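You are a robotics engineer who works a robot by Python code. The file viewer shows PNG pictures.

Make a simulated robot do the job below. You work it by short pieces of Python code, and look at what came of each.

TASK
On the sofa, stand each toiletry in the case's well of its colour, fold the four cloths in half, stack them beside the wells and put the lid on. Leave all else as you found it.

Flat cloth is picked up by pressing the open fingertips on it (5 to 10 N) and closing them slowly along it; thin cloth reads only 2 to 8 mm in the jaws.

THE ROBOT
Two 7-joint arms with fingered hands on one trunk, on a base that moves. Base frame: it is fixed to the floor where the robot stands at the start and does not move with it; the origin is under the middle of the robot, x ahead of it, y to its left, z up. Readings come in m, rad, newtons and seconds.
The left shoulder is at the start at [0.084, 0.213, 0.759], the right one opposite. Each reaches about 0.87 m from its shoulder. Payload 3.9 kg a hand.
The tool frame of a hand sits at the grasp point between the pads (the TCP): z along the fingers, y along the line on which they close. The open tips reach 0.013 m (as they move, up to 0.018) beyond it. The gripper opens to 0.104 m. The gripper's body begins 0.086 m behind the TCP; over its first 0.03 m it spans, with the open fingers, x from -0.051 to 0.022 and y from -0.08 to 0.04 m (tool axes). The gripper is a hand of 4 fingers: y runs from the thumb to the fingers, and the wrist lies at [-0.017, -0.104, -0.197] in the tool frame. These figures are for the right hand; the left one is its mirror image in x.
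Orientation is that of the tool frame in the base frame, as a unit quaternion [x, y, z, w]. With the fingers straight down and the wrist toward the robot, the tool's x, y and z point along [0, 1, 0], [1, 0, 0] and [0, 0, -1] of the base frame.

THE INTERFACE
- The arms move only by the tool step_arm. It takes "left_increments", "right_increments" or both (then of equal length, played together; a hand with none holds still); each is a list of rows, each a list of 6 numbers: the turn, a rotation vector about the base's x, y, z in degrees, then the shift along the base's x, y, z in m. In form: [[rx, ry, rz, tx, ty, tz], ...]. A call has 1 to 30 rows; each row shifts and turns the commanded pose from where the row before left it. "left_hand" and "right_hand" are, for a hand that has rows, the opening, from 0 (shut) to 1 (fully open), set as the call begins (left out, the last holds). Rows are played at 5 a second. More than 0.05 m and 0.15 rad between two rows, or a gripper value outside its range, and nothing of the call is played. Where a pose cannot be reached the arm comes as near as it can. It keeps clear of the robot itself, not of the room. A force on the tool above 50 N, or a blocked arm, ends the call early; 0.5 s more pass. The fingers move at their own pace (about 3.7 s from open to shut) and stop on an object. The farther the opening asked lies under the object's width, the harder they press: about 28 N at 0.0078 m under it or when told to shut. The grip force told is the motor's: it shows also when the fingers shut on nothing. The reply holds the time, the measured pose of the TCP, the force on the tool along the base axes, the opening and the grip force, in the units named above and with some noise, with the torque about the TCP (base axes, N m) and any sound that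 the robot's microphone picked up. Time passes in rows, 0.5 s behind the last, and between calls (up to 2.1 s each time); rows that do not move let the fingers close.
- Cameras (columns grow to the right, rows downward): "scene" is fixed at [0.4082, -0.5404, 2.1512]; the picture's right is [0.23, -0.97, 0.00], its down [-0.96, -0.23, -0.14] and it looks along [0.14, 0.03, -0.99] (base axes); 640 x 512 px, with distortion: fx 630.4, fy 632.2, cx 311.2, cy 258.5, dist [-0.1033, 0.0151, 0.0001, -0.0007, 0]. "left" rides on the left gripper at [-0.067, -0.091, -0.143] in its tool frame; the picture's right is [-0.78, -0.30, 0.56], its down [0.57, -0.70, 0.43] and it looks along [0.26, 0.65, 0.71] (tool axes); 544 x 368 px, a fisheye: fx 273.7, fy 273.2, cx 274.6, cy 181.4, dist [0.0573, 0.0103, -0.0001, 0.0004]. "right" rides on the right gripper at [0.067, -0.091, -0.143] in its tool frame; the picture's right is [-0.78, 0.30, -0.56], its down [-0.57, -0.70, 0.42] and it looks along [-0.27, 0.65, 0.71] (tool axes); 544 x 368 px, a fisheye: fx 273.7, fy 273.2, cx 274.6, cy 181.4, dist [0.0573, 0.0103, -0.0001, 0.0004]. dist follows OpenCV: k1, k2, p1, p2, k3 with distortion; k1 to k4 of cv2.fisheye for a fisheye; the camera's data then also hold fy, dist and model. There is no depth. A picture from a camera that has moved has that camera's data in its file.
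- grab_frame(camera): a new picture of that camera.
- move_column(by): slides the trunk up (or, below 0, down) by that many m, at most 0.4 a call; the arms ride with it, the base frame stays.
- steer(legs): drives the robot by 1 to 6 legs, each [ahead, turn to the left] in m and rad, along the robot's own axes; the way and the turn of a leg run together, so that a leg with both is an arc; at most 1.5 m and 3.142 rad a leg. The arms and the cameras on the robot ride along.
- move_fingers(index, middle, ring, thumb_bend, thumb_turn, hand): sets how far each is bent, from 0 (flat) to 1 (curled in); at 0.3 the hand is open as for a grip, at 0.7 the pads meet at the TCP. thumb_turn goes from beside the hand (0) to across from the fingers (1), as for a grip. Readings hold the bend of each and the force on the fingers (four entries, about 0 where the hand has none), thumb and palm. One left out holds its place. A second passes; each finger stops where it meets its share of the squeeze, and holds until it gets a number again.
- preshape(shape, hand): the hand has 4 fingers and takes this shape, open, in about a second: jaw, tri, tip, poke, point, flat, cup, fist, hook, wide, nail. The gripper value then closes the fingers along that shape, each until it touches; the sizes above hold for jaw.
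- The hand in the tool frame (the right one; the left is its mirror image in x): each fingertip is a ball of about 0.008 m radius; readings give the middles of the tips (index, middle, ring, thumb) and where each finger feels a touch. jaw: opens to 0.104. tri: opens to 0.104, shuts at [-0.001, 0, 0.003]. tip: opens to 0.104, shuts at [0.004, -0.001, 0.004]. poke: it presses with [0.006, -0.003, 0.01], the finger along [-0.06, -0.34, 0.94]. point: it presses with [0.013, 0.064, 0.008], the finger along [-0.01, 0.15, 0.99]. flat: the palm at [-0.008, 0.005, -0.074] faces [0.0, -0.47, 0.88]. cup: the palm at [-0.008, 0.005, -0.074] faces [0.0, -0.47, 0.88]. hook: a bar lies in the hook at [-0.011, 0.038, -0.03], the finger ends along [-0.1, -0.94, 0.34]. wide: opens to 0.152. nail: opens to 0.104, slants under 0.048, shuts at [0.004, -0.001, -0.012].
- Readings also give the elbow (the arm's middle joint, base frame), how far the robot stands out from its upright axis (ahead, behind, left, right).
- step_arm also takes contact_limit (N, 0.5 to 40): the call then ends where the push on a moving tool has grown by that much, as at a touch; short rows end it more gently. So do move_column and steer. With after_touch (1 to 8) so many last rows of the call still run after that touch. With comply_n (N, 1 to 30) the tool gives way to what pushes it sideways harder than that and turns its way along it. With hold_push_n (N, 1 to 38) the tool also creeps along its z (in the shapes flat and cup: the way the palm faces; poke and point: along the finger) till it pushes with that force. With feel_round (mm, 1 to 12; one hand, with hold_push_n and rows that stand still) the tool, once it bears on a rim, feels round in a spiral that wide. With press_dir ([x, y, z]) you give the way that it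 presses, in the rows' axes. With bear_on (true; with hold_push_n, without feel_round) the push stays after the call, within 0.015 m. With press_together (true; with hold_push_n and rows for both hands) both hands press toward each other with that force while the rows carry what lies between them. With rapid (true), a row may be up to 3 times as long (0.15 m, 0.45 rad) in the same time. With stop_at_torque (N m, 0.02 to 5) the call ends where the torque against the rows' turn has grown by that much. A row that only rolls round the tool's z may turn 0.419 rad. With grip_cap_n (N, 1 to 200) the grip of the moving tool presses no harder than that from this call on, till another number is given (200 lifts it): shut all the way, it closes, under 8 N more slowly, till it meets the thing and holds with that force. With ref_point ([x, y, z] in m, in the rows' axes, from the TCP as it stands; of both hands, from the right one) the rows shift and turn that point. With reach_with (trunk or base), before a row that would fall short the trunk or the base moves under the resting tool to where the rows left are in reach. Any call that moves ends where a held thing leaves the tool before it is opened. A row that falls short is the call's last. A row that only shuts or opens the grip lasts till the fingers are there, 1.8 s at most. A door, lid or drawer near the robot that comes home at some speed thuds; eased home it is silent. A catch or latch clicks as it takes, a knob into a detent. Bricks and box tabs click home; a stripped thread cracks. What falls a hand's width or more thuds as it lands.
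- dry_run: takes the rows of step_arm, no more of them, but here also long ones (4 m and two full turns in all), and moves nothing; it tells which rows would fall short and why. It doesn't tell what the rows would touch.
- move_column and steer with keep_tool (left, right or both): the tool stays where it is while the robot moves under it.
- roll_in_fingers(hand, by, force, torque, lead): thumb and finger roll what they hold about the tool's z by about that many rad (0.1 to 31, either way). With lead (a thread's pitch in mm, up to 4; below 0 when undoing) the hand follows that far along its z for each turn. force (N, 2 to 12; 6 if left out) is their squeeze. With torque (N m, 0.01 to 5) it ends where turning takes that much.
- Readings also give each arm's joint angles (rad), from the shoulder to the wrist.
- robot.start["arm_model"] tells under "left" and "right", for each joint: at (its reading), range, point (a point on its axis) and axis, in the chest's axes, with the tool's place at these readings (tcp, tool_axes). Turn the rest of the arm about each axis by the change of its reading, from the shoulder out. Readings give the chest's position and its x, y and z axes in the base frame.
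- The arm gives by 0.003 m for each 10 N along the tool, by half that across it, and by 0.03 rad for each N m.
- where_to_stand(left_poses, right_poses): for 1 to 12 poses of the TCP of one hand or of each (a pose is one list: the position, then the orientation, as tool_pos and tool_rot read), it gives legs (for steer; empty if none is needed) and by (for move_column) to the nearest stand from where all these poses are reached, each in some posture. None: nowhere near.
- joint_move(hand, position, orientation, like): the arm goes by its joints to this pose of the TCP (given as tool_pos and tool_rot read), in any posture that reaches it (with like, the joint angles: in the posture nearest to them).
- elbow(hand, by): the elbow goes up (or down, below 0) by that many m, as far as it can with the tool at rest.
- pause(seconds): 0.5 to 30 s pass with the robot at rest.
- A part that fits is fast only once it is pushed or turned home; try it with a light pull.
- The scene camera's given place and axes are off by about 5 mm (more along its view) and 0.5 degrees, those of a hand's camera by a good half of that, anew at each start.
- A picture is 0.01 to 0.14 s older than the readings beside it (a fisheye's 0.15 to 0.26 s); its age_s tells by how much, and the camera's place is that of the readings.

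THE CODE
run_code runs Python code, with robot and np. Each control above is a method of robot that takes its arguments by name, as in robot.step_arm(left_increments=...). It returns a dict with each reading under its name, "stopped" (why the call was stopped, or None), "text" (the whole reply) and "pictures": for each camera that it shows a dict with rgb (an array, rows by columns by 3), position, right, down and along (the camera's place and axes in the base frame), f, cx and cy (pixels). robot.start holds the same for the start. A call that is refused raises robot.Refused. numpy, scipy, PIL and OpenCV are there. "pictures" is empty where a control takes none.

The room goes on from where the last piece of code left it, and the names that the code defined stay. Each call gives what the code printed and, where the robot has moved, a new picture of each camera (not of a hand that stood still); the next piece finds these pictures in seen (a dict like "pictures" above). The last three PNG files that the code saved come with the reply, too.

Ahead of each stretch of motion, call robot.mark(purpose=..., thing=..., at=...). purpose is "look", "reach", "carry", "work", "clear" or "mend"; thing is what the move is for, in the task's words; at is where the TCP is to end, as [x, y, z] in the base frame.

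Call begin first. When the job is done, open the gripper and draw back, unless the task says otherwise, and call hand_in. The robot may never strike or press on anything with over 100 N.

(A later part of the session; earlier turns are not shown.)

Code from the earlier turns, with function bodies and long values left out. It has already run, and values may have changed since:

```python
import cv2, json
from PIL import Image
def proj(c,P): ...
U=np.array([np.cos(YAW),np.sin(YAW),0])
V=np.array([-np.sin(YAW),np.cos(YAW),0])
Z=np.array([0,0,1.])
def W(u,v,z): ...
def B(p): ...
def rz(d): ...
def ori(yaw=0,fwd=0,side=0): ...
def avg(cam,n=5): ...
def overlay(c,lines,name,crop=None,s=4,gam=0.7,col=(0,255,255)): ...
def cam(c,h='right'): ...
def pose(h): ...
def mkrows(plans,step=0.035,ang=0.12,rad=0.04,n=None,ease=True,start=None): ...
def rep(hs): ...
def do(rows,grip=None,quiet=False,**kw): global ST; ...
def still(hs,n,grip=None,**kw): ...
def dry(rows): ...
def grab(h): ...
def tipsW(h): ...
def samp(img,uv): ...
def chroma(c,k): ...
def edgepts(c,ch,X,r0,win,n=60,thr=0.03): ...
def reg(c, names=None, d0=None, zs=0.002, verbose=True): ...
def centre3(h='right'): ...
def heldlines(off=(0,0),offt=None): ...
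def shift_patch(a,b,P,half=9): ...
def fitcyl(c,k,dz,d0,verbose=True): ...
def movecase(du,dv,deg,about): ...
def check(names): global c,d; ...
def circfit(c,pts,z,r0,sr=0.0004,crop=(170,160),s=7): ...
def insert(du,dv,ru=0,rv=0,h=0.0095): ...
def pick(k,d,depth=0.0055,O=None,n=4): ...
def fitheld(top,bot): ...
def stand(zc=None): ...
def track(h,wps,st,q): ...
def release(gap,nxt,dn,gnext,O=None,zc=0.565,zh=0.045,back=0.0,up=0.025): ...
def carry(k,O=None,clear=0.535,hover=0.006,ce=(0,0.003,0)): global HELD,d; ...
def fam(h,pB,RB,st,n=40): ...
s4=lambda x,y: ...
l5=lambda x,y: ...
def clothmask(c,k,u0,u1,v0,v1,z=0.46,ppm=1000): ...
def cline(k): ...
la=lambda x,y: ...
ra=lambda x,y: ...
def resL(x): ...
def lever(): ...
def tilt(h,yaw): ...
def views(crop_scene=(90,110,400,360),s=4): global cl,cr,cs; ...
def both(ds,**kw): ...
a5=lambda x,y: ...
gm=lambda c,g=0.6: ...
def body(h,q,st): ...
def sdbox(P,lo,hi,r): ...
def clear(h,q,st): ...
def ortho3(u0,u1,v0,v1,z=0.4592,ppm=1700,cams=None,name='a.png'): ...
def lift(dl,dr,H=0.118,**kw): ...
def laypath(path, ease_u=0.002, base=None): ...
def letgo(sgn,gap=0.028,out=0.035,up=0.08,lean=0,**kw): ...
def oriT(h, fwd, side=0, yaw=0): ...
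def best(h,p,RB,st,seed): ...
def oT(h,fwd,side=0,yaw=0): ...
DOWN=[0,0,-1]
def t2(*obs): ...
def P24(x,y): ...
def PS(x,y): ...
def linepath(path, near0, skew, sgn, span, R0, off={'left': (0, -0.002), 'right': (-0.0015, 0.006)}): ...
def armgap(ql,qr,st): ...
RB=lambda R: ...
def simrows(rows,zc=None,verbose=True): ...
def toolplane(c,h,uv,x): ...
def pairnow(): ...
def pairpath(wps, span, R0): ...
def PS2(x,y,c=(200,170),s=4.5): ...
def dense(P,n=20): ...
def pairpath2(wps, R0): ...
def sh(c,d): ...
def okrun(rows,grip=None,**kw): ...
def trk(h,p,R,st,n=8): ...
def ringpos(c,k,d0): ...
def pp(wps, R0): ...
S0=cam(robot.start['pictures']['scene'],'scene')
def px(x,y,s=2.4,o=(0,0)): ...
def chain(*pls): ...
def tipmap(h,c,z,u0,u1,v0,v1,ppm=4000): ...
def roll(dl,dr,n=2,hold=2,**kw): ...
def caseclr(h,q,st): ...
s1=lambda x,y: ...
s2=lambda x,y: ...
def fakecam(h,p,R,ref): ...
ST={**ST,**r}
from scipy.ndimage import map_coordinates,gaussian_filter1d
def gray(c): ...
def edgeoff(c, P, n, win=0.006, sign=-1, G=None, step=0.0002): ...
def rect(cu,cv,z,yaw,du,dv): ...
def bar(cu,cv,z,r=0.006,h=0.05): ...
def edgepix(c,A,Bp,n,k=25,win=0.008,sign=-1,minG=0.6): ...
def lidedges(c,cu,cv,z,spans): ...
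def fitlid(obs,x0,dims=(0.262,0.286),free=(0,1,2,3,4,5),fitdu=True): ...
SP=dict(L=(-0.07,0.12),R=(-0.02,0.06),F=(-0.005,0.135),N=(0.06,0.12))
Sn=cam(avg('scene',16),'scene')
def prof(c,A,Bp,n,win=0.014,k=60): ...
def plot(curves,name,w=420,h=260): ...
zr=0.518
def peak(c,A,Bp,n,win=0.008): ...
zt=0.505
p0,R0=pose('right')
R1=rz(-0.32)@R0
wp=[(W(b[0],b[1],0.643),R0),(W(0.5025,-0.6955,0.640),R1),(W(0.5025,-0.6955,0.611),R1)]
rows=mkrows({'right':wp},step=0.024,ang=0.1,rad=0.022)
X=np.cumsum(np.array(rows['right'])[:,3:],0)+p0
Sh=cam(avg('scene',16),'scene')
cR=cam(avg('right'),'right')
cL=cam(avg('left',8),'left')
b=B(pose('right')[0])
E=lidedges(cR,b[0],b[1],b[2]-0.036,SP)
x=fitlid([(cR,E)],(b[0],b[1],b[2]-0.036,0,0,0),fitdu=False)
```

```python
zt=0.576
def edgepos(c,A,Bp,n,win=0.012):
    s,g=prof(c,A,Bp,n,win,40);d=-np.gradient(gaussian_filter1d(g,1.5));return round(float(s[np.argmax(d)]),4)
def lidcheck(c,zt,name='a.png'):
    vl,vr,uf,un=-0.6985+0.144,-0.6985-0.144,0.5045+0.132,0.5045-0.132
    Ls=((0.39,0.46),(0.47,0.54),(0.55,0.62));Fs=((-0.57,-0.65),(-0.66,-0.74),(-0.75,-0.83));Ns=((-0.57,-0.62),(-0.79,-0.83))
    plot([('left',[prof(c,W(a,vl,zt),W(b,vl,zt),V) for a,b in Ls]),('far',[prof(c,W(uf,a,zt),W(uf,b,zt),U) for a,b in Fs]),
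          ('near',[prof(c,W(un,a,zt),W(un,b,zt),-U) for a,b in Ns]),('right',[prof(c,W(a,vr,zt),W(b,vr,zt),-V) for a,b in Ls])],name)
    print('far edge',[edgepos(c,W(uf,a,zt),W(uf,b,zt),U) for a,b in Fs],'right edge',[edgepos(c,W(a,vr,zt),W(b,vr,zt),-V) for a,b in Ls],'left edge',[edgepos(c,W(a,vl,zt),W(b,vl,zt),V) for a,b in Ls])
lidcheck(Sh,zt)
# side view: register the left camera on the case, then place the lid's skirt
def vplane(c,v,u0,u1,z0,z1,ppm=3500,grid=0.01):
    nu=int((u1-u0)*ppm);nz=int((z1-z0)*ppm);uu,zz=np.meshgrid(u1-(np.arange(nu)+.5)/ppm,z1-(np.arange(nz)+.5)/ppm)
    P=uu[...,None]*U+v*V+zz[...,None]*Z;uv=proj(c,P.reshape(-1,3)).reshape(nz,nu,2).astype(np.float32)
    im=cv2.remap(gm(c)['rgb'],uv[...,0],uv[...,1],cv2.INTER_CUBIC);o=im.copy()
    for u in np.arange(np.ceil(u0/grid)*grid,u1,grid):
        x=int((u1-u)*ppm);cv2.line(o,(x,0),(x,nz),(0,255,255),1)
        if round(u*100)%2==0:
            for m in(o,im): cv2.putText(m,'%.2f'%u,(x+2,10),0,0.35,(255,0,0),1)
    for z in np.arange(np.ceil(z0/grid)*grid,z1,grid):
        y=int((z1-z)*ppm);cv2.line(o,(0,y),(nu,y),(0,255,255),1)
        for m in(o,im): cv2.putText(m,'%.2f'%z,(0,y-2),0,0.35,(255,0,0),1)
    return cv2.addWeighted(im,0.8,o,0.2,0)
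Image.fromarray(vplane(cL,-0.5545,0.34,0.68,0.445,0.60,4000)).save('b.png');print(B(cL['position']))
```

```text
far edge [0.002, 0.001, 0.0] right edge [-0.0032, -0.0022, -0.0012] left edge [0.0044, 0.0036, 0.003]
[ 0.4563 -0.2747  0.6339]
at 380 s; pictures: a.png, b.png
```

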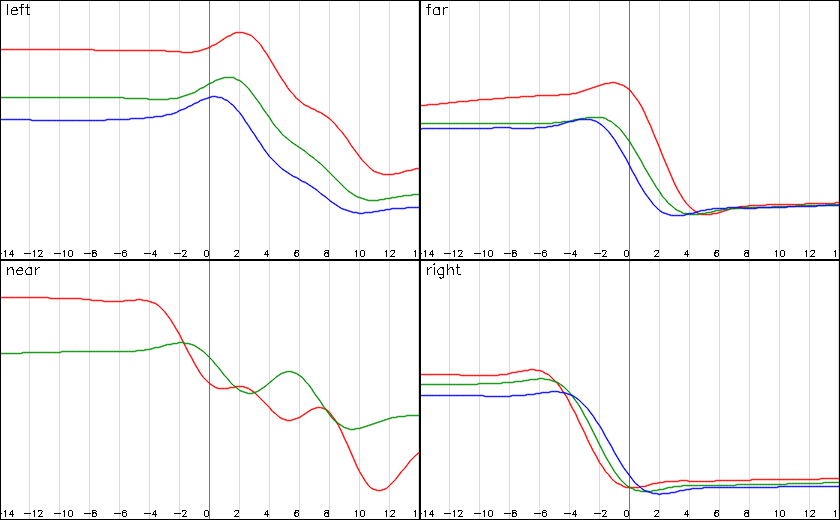

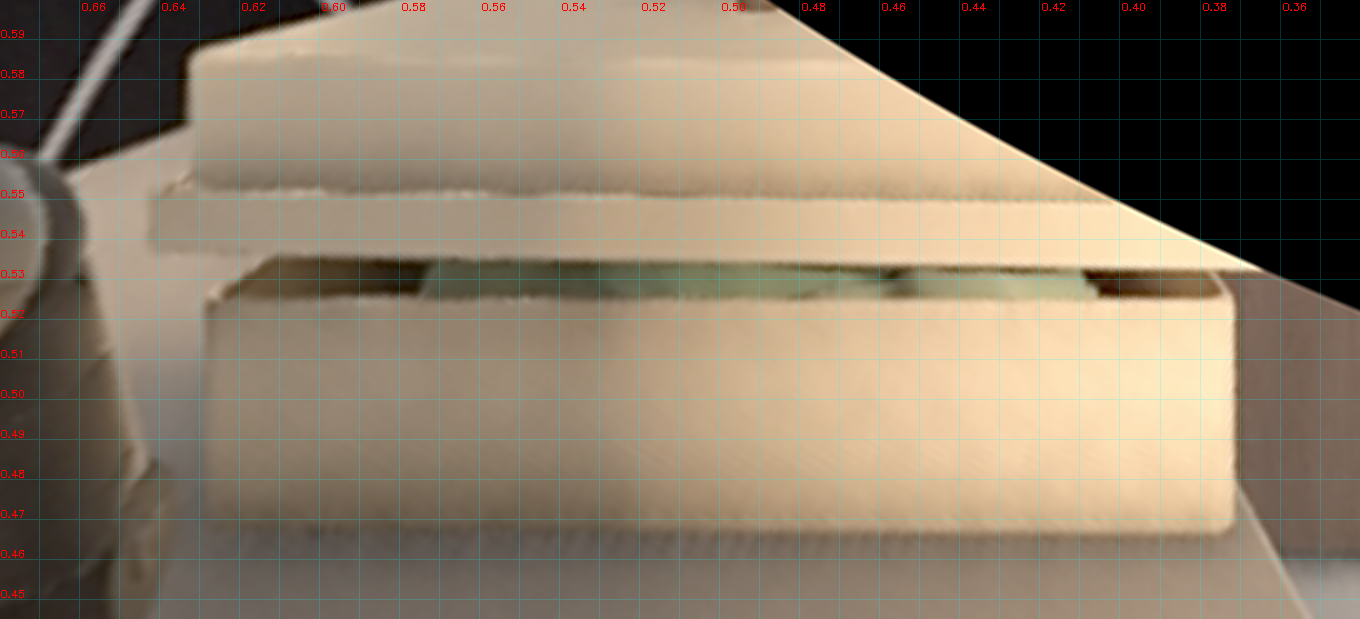

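```python
rv=V*0.95+U*(-0.3)+Z*0.18;d=W(-0.0005,-0.003,-0.005)
r=okrun({'right':[[*(rv/2),*(d/2)]]*2},{'right':0})
Sh=cam(avg('scene',16),'scene');cR=cam(avg('right'),'right');cL=cam(avg('left',8),'left')
b=B(pose('right')[0]);E=lidedges(cR,b[0],b[1],b[2]-0.036,SP)
x=fitlid([(cR,E)],(b[0],b[1],b[2]-0.036,0,0,0),fitdu=False)
lidcheck(Sh,0.571)
Image.fromarray(vplane(cL,-0.5545,0.34,0.68,0.445,0.60,4000)).save('b.png')
```

```text
t 380.3 stopped None ["right joints allow a turn about the tool's z of: [1.745, -4.189]"]
  right B [ 0.5019 -0.6971  0.6064] F [-0.3, 0.0, -3.3] gap 0.0065 grip 24.9 ff [12.7, 11.9, 0.0, 0.1, 24.3, 0.0] q [-0.41, 0.578, -0.148, 2.365, 0.234, -1.216, 0.415] elb [ 0.06 -0.78  0.74]
[ 0.5015 -0.6968  0.5705 -0.2647  1.0335 -0.7706  0.262 ] {(0, 'L'): (25, 0.06), (0, 'R'): (25, 0.16), (0, 'F'): (25, 0.12), (0, 'N'): (6, 0.07)}
far edge [0.001, 0.0, -0.001] right edge [0.0004, 0.0012, 0.002] left edge [0.0012, 0.0008, -0.0008]
at 380 s; pictures: scene, right, a.png, b.png
```

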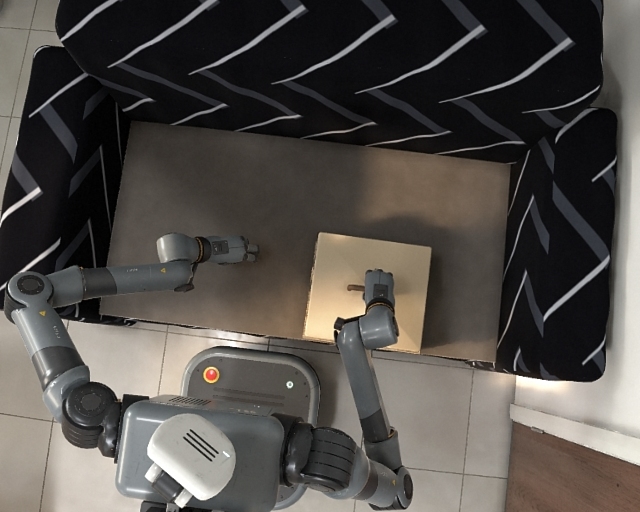

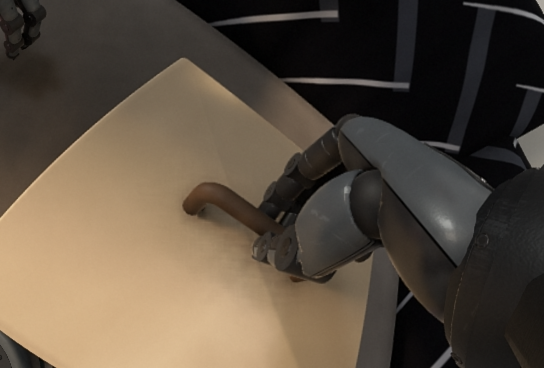

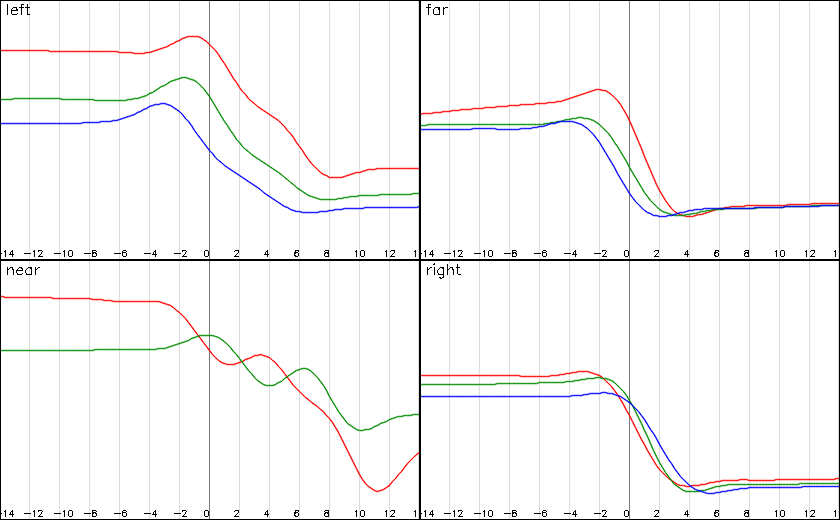

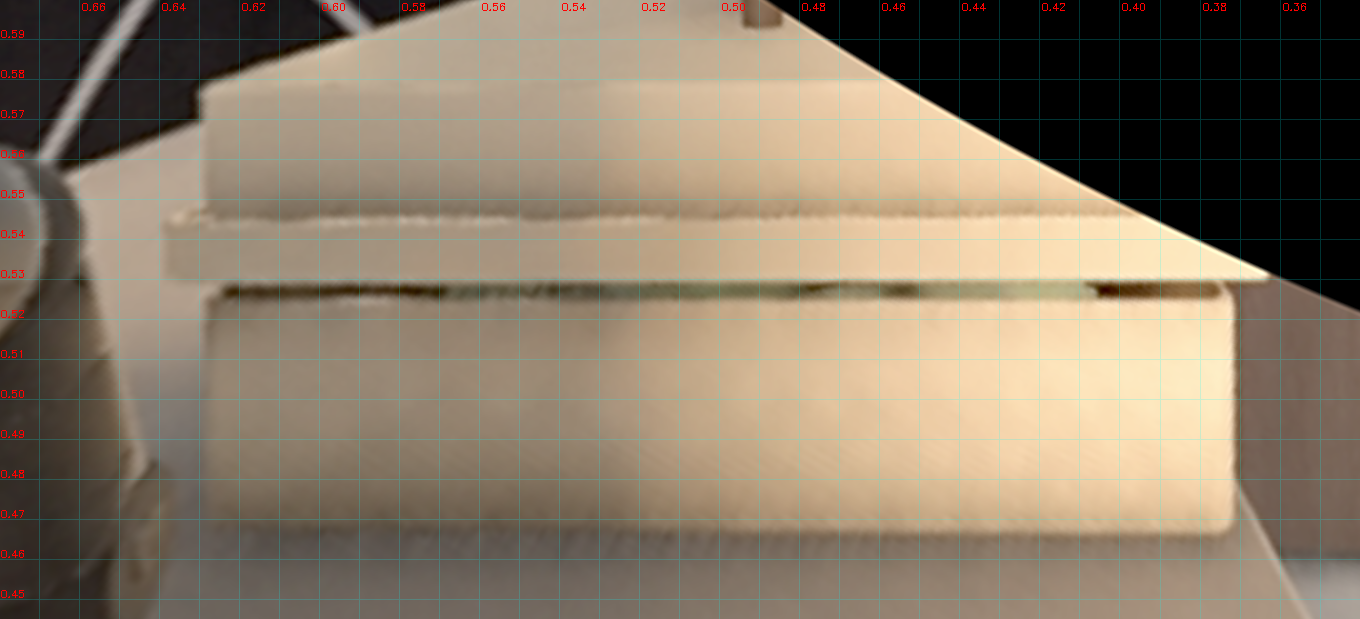

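```python
rows={'right':[[0,0,0.15,*W(-0.0002,0.0003,-0.002)]]+[[0,0,0,0,0,-0.003]]*8}
r=okrun(rows,{'right':0},contact_limit=5)
print(ST['right_ft_torque'],ST['right_touch'],[l for l in r['text'].split('\n') if 'sound' in l or 'hear' in l or 'click' in l])
Sh=cam(avg('scene',16),'scene');cR=cam(avg('right'),'right');cL=cam(avg('left',8),'left')
b=B(pose('right')[0]);E=lidedges(cR,b[0],b[1],b[2]-0.036,SP)
x=fitlid([(cR,E)],(b[0],b[1],b[2]-0.036,0,0,0),fitdu=False)
lidcheck(Sh,x[2]+0.001)
Image.fromarray(vplane(cL,-0.5545,0.34,0.68,0.445,0.60,4000)).save('b.png')
```

```text
t 382.4 stopped stopped in row 8 (right hand): the force on the tool changed by as much as was asked; the commanded pose now lies on the row's line, as far along as the tool got ["right joints allow a turn about the tool's z of: [1.745, -4.189]", "stopped in row 8 (right hand): the force on the tool changed by as much as was asked; the commanded pose now lies on the row's line, as far along as the tool got"]
  right B [ 0.5018 -0.6976  0.5915] F [-0.6, 0.1, -1.8] gap 0.0065 grip 24.8 ff [12.6, 12.1, 0.0, 0.0, 25.0, 0.1] q [-0.419, 0.567, -0.164, 2.328, 0.215, -1.175, 0.412] elb [ 0.06 -0.77  0.74]
[0.0, -0.08, -0.02] [[0.0085, 0.0057, 0.0017], [-0.0107, 0.0066, 0.003], None, [-0.0002, -0.0074, 0.0017]] []
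[ 0.5017 -0.6972  0.5559 -0.4446  0.2265 -0.3892  0.262 ] {(0, 'L'): (25, 0.06), (0, 'R'): (25, 0.09), (0, 'F'): (25, 0.11), (0, 'N'): (6, 0.07)}
far edge [0.0014, 0.0002, -0.001] right edge [0.0004, 0.0014, 0.0024] left edge [0.001, 0.0002, -0.001]
at 382 s; pictures: scene, right, a.png, b.png
```

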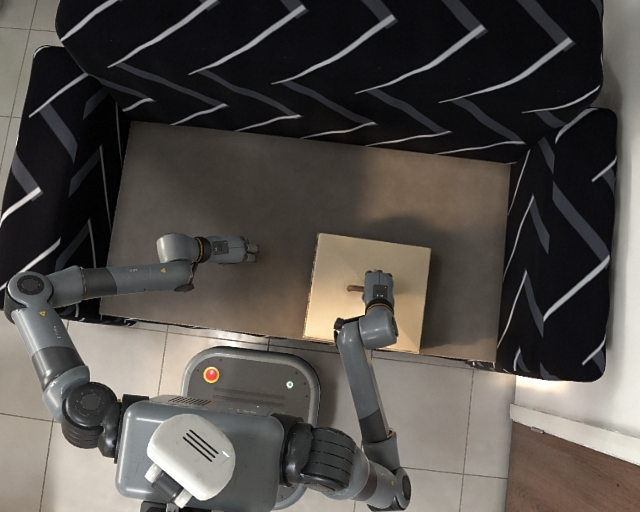

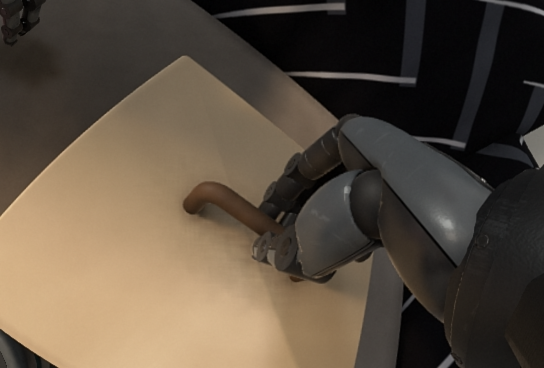

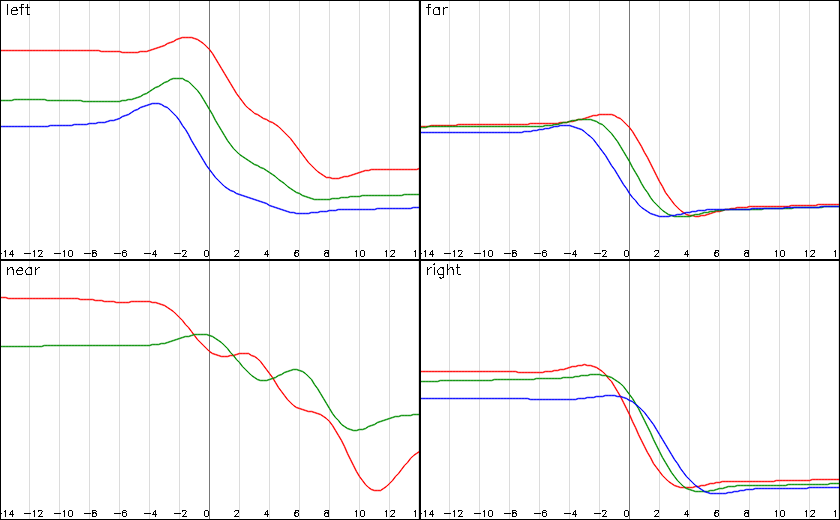

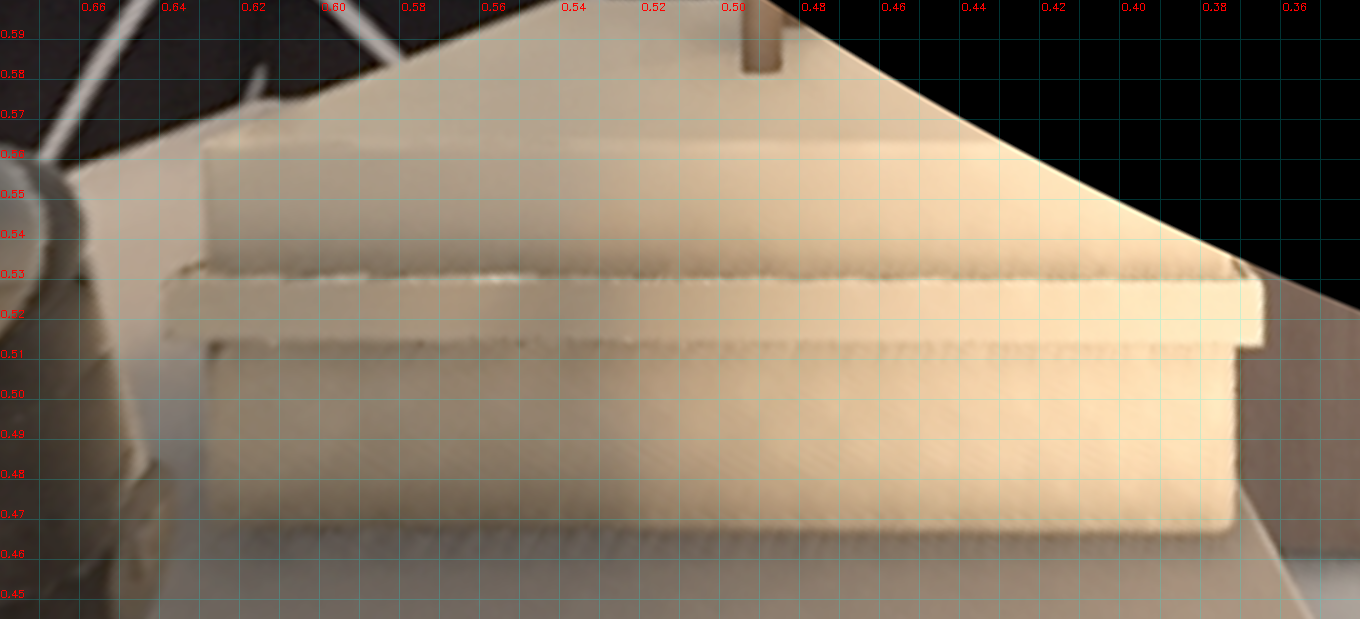

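```python
robot.mark(purpose='work',thing='lid',at=W(0.502,-0.6975,0.59).tolist())
cLa=cL
r=still(['right'],6,{'right':0},hold_push_n=12,press_dir=DOWN)
print(r['text'])
cL=cam(avg('left',8),'left');cR=cam(avg('right'),'right')
b=B(pose('right')[0]);E=lidedges(cR,b[0],b[1],b[2]-0.035,SP)
x=fitlid([(cR,E)],(b[0],b[1],b[2]-0.035,0,0,0),fitdu=False)
Image.fromarray(np.concatenate([vplane(c,-0.5545,0.34,0.68,0.455,0.58,4000) for c in(cLa,cL)],0)).save('b.png')
```

```text
t 383.7 stopped None ["right joints allow a turn about the tool's z of: [1.745, -4.189]"]
  right B [ 0.5019 -0.6972  0.5903] F [-0.2, -0.7, 8.5] gap 0.0067 grip 24.5 ff [11.7, 12.2, 0.0, 0.0, 24.1, 0.1] q [-0.422, 0.564, -0.168, 2.325, 0.208, -1.162, 0.41] elb [ 0.06 -0.77  0.74]
time: 383.7
left_tool_pos: [0.5861, -0.3078, 0.5161]
left_tool_rot: [0.973, 0.199, 0.006, 0.114]
left_force: [-0.4, 0.1, -0.1]
left_mean force: [-0.44, 0.08, 0.16]
left_ft_torque: [-0.03, -0.06, 0.04]
left_finger_gap: 0.0316
left_gripper_force: 0.0
left_shape: tri
left_bend: [0.58, 0.58, 0.95, 0.58, 1.0]
left_finger forces: [0.1, 0.0, 0.0, 0.0, 0.0, 0.0]
left_fingertips: [[-0.0091, 0.0232, 0.0043], [0.0113, 0.0239, 0.0044], [0.0299, -0.0072, -0.0537], [0.0005, -0.0239, 0.0032]]
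left_joint angles: [0.97, 0.972, -1.674, 1.876, 1.236, -0.126, -0.164]
left_elbow: [0.364, 0.0511, 0.8908]
right_tool_pos: [0.5743, -0.6389, 0.5903]
right_tool_rot: [0.666, 0.745, -0.007, 0.003]
right_force: [-0.2, -0.7, 8.5]
right_mean force: [-1.28, -0.45, 7.64]
right_ft_torque: [-0.01, -0.07, 0.0]
right_finger_gap: 0.0067
right_gripper_force: 24.5
right_shape: tri
right_bend: [0.68, 0.68, 1.0, 0.67, 1.0]
right_finger forces: [11.7, 12.2, 0.0, 0.0, 24.1, 0.1]
right_fingertips: [[0.0081, 0.0111, 0.0039], [-0.0107, 0.0112, 0.0033], [-0.0306, -0.0052, -0.0639], [0.0004, -0.0115, 0.0034]]
right_touch: [[0.0078, 0.0058, 0.0018], [-0.0098, 0.0056, 0.0024], -, [0.0002, -0.0067, 0.0008]]
right_joint angles: [-0.422, 0.564, -0.168, 2.325, 0.208, -1.162, 0.41]
right_elbow: [0.1419, -0.761, 0.7371]
right joints allow a turn about the tool's z of: [1.745, -4.189]
trunk travel left (down, up): [-0.423, 0.517]
robot x, y, heading: [0.1285, -0.3913, 0.115]
stands out: [0.52, 0.24, 0.49, 0.44]
chest position: [0.1256, -0.3904, 0.9705]
chest axes: [[0.9934, 0.1145, 0.0008], [-0.1145, 0.9934, -0.0005], [-0.0008, 0.0004, 1.0]]
[ 0.5019 -0.6972  0.5559 -0.4286  0.3371 -0.329   0.262 ] {(0, 'L'): (25, 0.05), (0, 'R'): (25, 0.11), (0, 'F'): (25, 0.15), (0, 'N'): (6, 0.07)}
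at 384 s; pictures: scene, b.png
```

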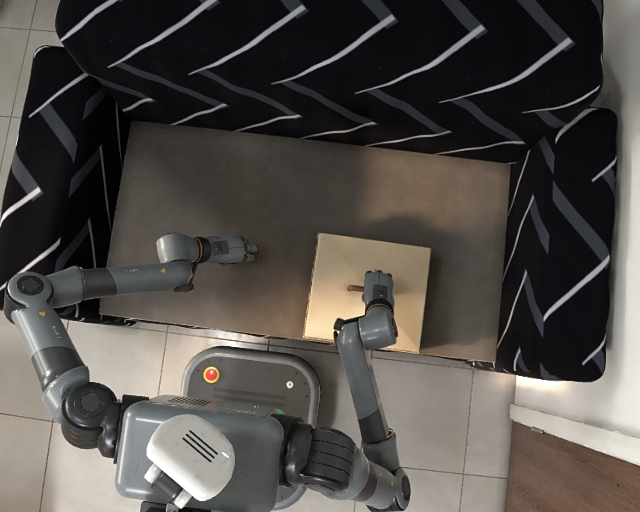

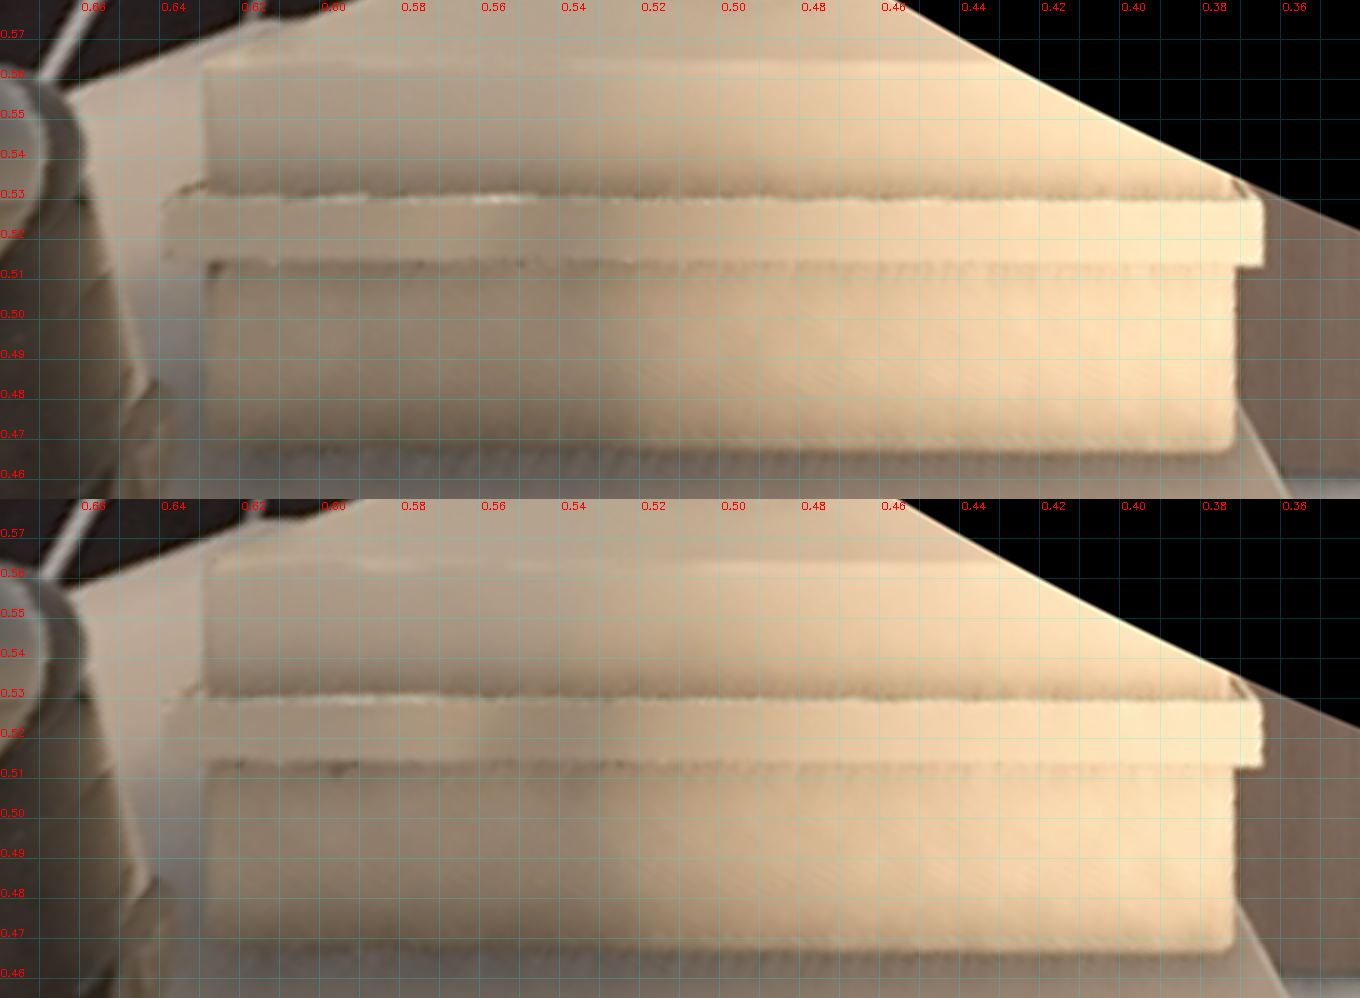

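```python
robot.mark(purpose='clear',thing='lid',at=W(0.46,-0.84,0.72).tolist())
r=do({'right':[[0,0,0,0,0,0.001],[0]*6,[0]*6,[0]*6,[0]*6]},{'right':0.36})
p0,R0=pose('right');b=B(p0)
pl={'right':[(W(b[0],b[1],0.675),R0),(W(0.47,-0.84,0.72),ori(-8,0,0))],
    'left':[(W(0.535,-0.36,0.56),ori(-68,2,-8)),(W(0.47,-0.30,0.66),ori(-55,0,0))]}
rows=mkrows(pl,step=0.03,ang=0.12,rad=0.035);simrows(rows)
print(robot.dry_run(left_increments=rows['left'],right_increments=rows['right'])['text'])
print(ST['right_finger forces'],ST['right_finger_gap'])
```

```text
t 385.2 stopped None ["right joints allow a turn about the tool's z of: [1.745, -4.189]"]
  right B [ 0.5018 -0.6971  0.5853] F [-0.1, 0.0, -0.6] gap 0.0381 grip 0.0 ff [0.0, 0.0, 0.0, 0.0, 0.0, 0.0] q [-0.422, 0.562, -0.171, 2.314, 0.206, -1.157, 0.41] elb [ 0.06 -0.77  0.74]
max err 0.0003 left clr (0.065, 'fore') right clr (0.198, 'hand') gap ((0.305, ('hand', 'cam')), 0) q end [-0.06  0.69 -0.47  2.5   0.68 -1.36 -0.06] [-0.36  0.49  0.48  2.45  0.66 -1.55  0.14]
every row is in reach
left fingertips at the last pose, as now bent (base frame): [[0.509, -0.271, 0.656], [0.524, -0.258, 0.656], [0.518, -0.222, 0.714], [0.484, -0.229, 0.657]]
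right fingertips at the last pose, as now bent (base frame): [[0.584, -0.776, 0.717], [0.583, -0.796, 0.717], [0.549, -0.815, 0.774], [0.531, -0.784, 0.717]]
[0.0, 0.0, 0.0, 0.0, 0.0, 0.0] 0.0381
at 385 s; pictures: scene, right
```

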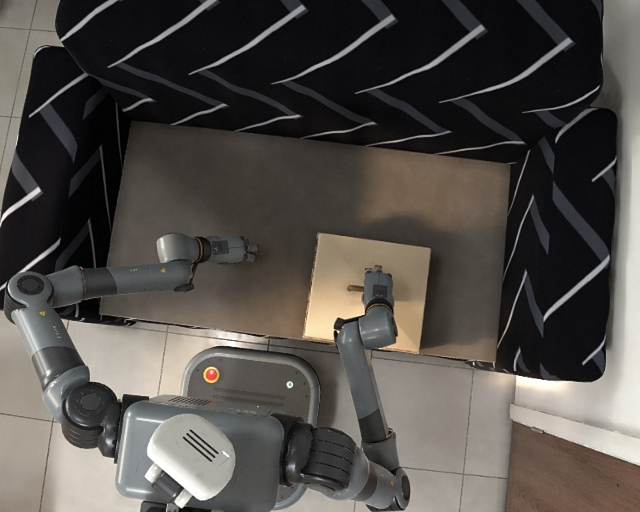

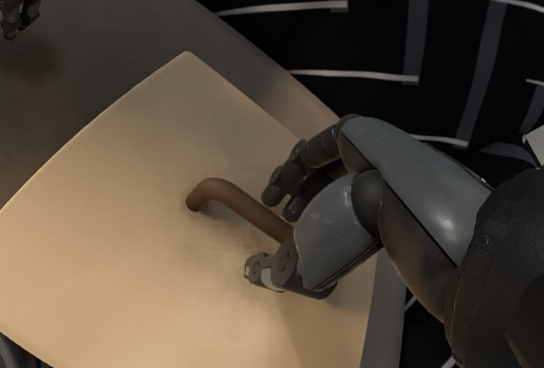

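```python
cLf=cam(avg('left',8),'left')
pl={'right':[(W(b[0],b[1],0.672),R0),(W(0.485,-0.86,0.715),ori(-8,0,0))],
    'left':[(W(0.545,-0.36,0.555),ori(-71,2,-9)),(W(0.52,-0.30,0.63),ori(-66,0,-3))]}
rows=mkrows(pl,step=0.03,ang=0.12,rad=0.035);simrows(rows)
r=okrun(rows,{'right':0.8,'left':0.8})
Sf=cam(avg('scene',16),'scene');cR=cam(avg('right'),'right');cL=cam(avg('left'),'left')
Image.fromarray(vplane(cLf,-0.5545,0.34,0.68,0.445,0.60,4000)).save('a.png')
overlay(cR,[],'b.png',None,2.4,0.7)
Image.fromarray(np.concatenate([cv2.resize(c['rgb'],None,fx=1.2,fy=1.2,interpolation=cv2.INTER_CUBIC) for c in(S0,Sf)],1)).save('c.png')
zt=0.557;vl,vr,uf=-0.6985+0.144,-0.6985-0.144,0.5045+0.132
print('far',[edgepos(Sf,W(uf,a,zt),W(uf,b_,zt),U) for a,b_ in((-0.57,-0.65),(-0.66,-0.74))],'left',[edgepos(Sf,W(a,vl,zt),W(b_,vl,zt),V) for a,b_ in((0.39,0.46),(0.47,0.54),(0.55,0.62))])
```

```text
max err 0.0003 left clr (0.074, 'fore') right clr (0.177, 'hand') gap ((0.306, ('hand', 'cam')), 0) q end [ 0.96  1.37 -1.46  2.31  1.09 -0.48  0.13] [-0.41  0.66  0.48  2.36  0.75 -1.42  0.22]
t 387.6 stopped None ["left joints allow a turn about the tool's z of: [3.491, -1.92]", "right joints allow a turn about the tool's z of: [1.222, -3.665]"]
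  right B [ 0.4849 -0.8596  0.7154] F [-0.1, 0.2, -0.9] gap 0.0813 grip 0.0 ff [0.0, 0.1, 0.0, 0.1, 0.1, 0.0] q [-0.41, 0.654, 0.485, 2.361, 0.757, -1.421, 0.213] elb [ 0.07 -0.81  0.76]
  left B [ 0.52   -0.3001  0.6303] F [-0.2, 0.0, 0.4] gap 0.0837 grip 0.1 ff [0.1, 0.1, 0.0, 0.0, 0.0, 0.0] q [0.948, 1.365, -1.45, 2.313, 1.094, -0.483, 0.127] elb [0.3  0.08 0.96]
far [0.0016, 0.0004] left [0.0012, 0.0002, -0.001]
at 388 s; pictures: scene, right, left, a.png, b.png, c.png
```

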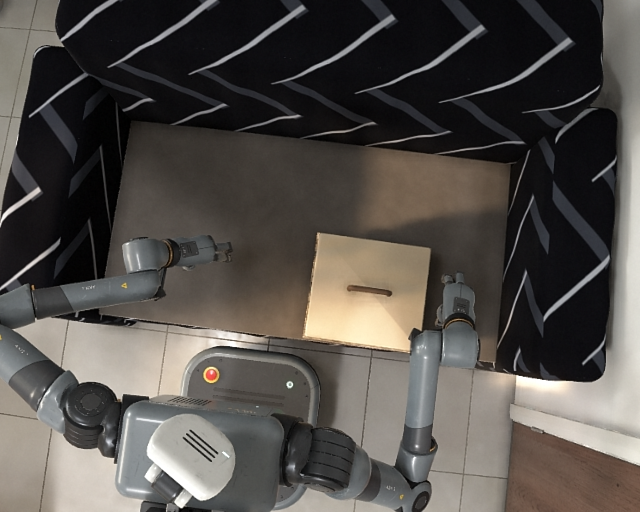

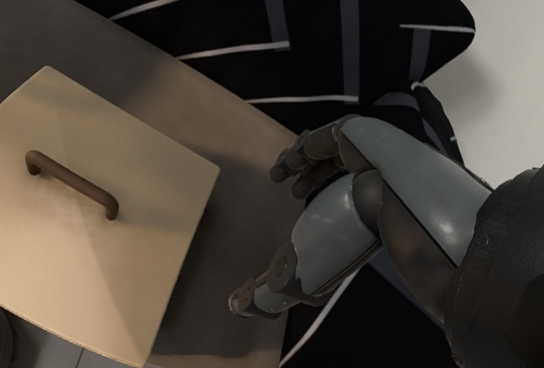

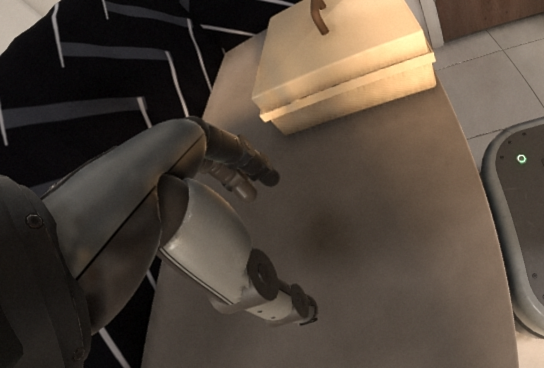

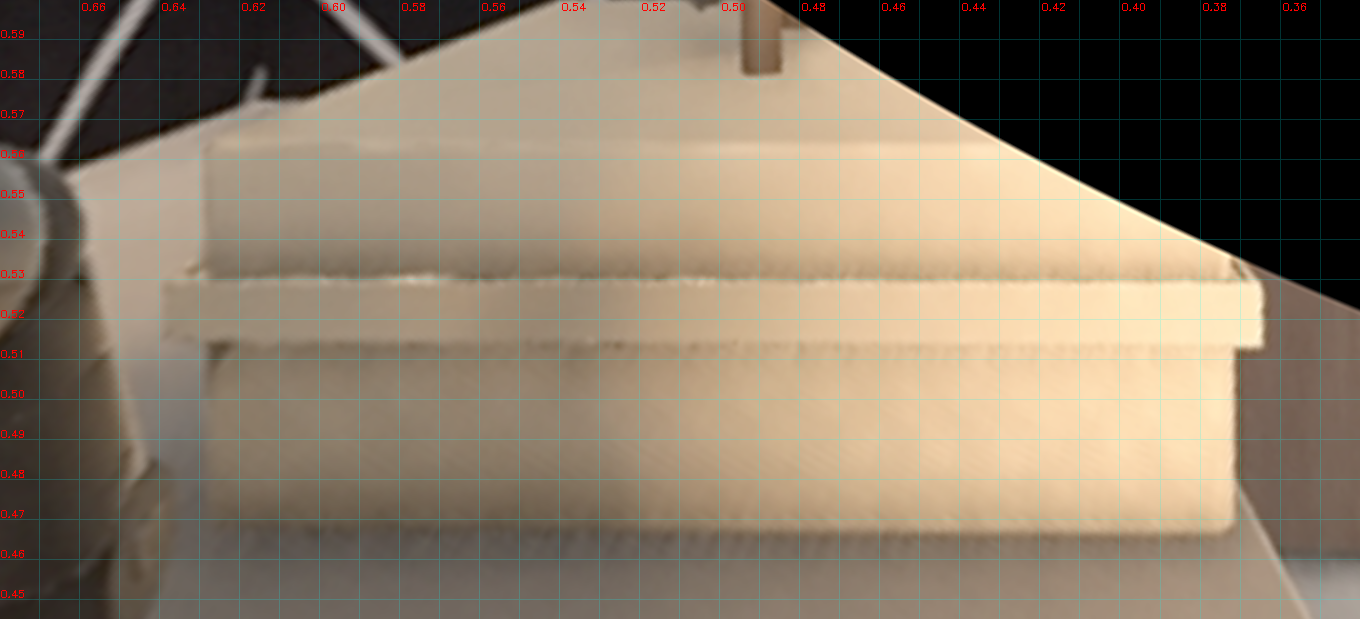

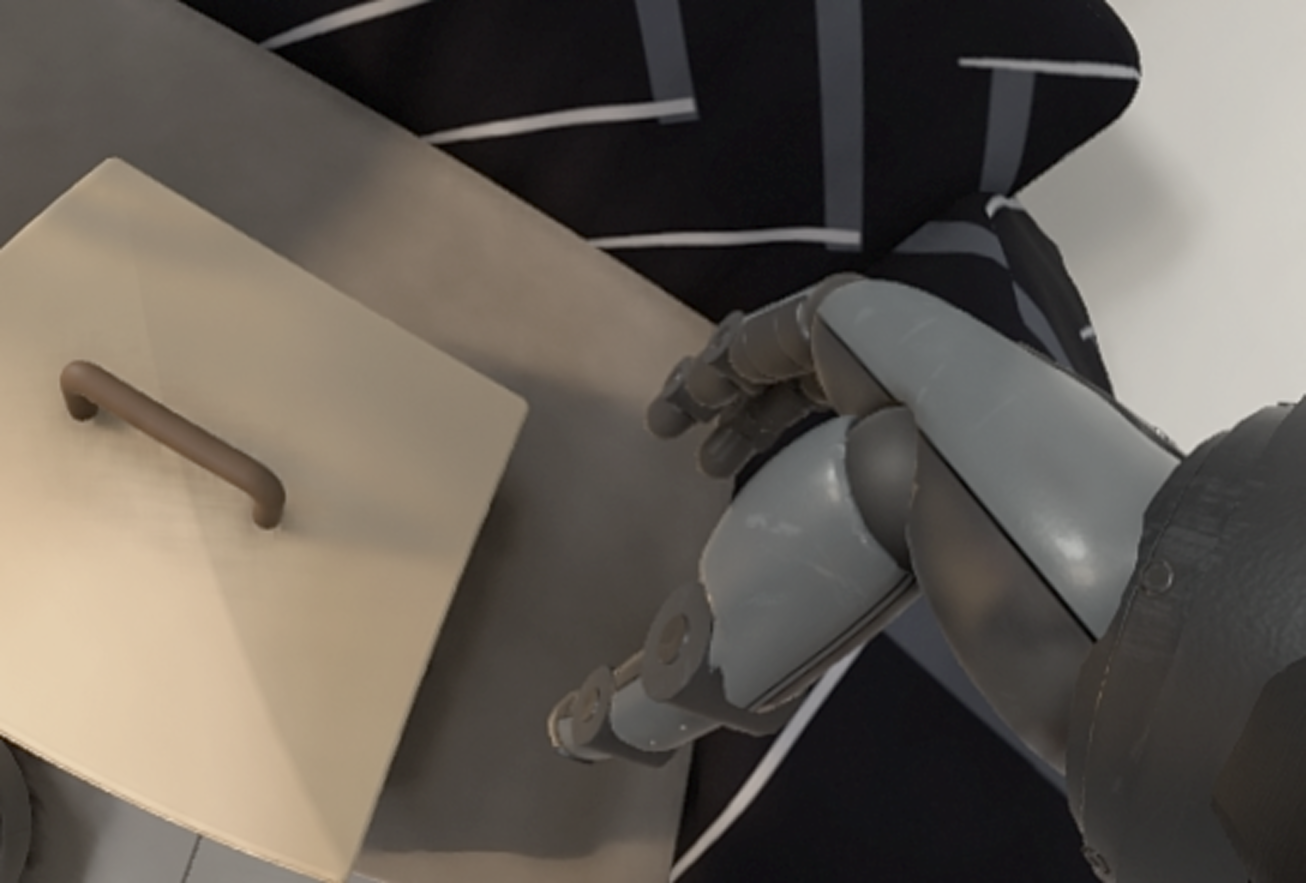

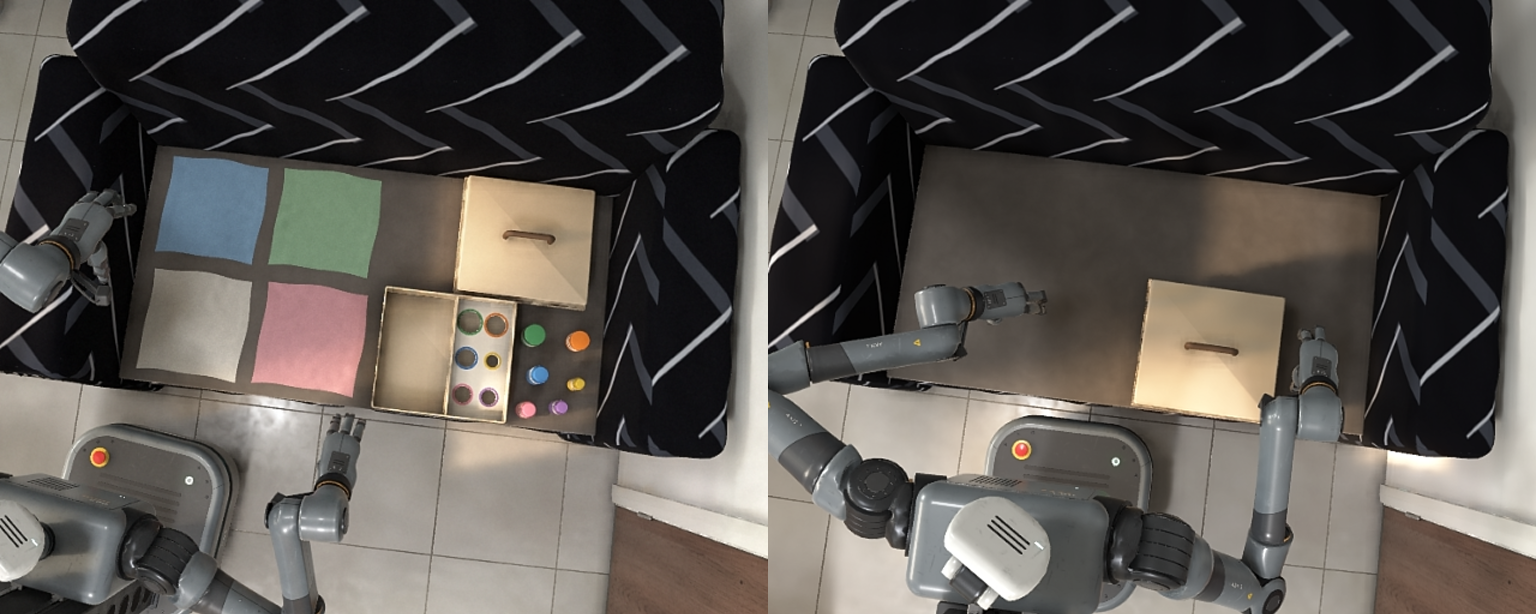

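Request:
hand_in()

```text
Handed in.
```

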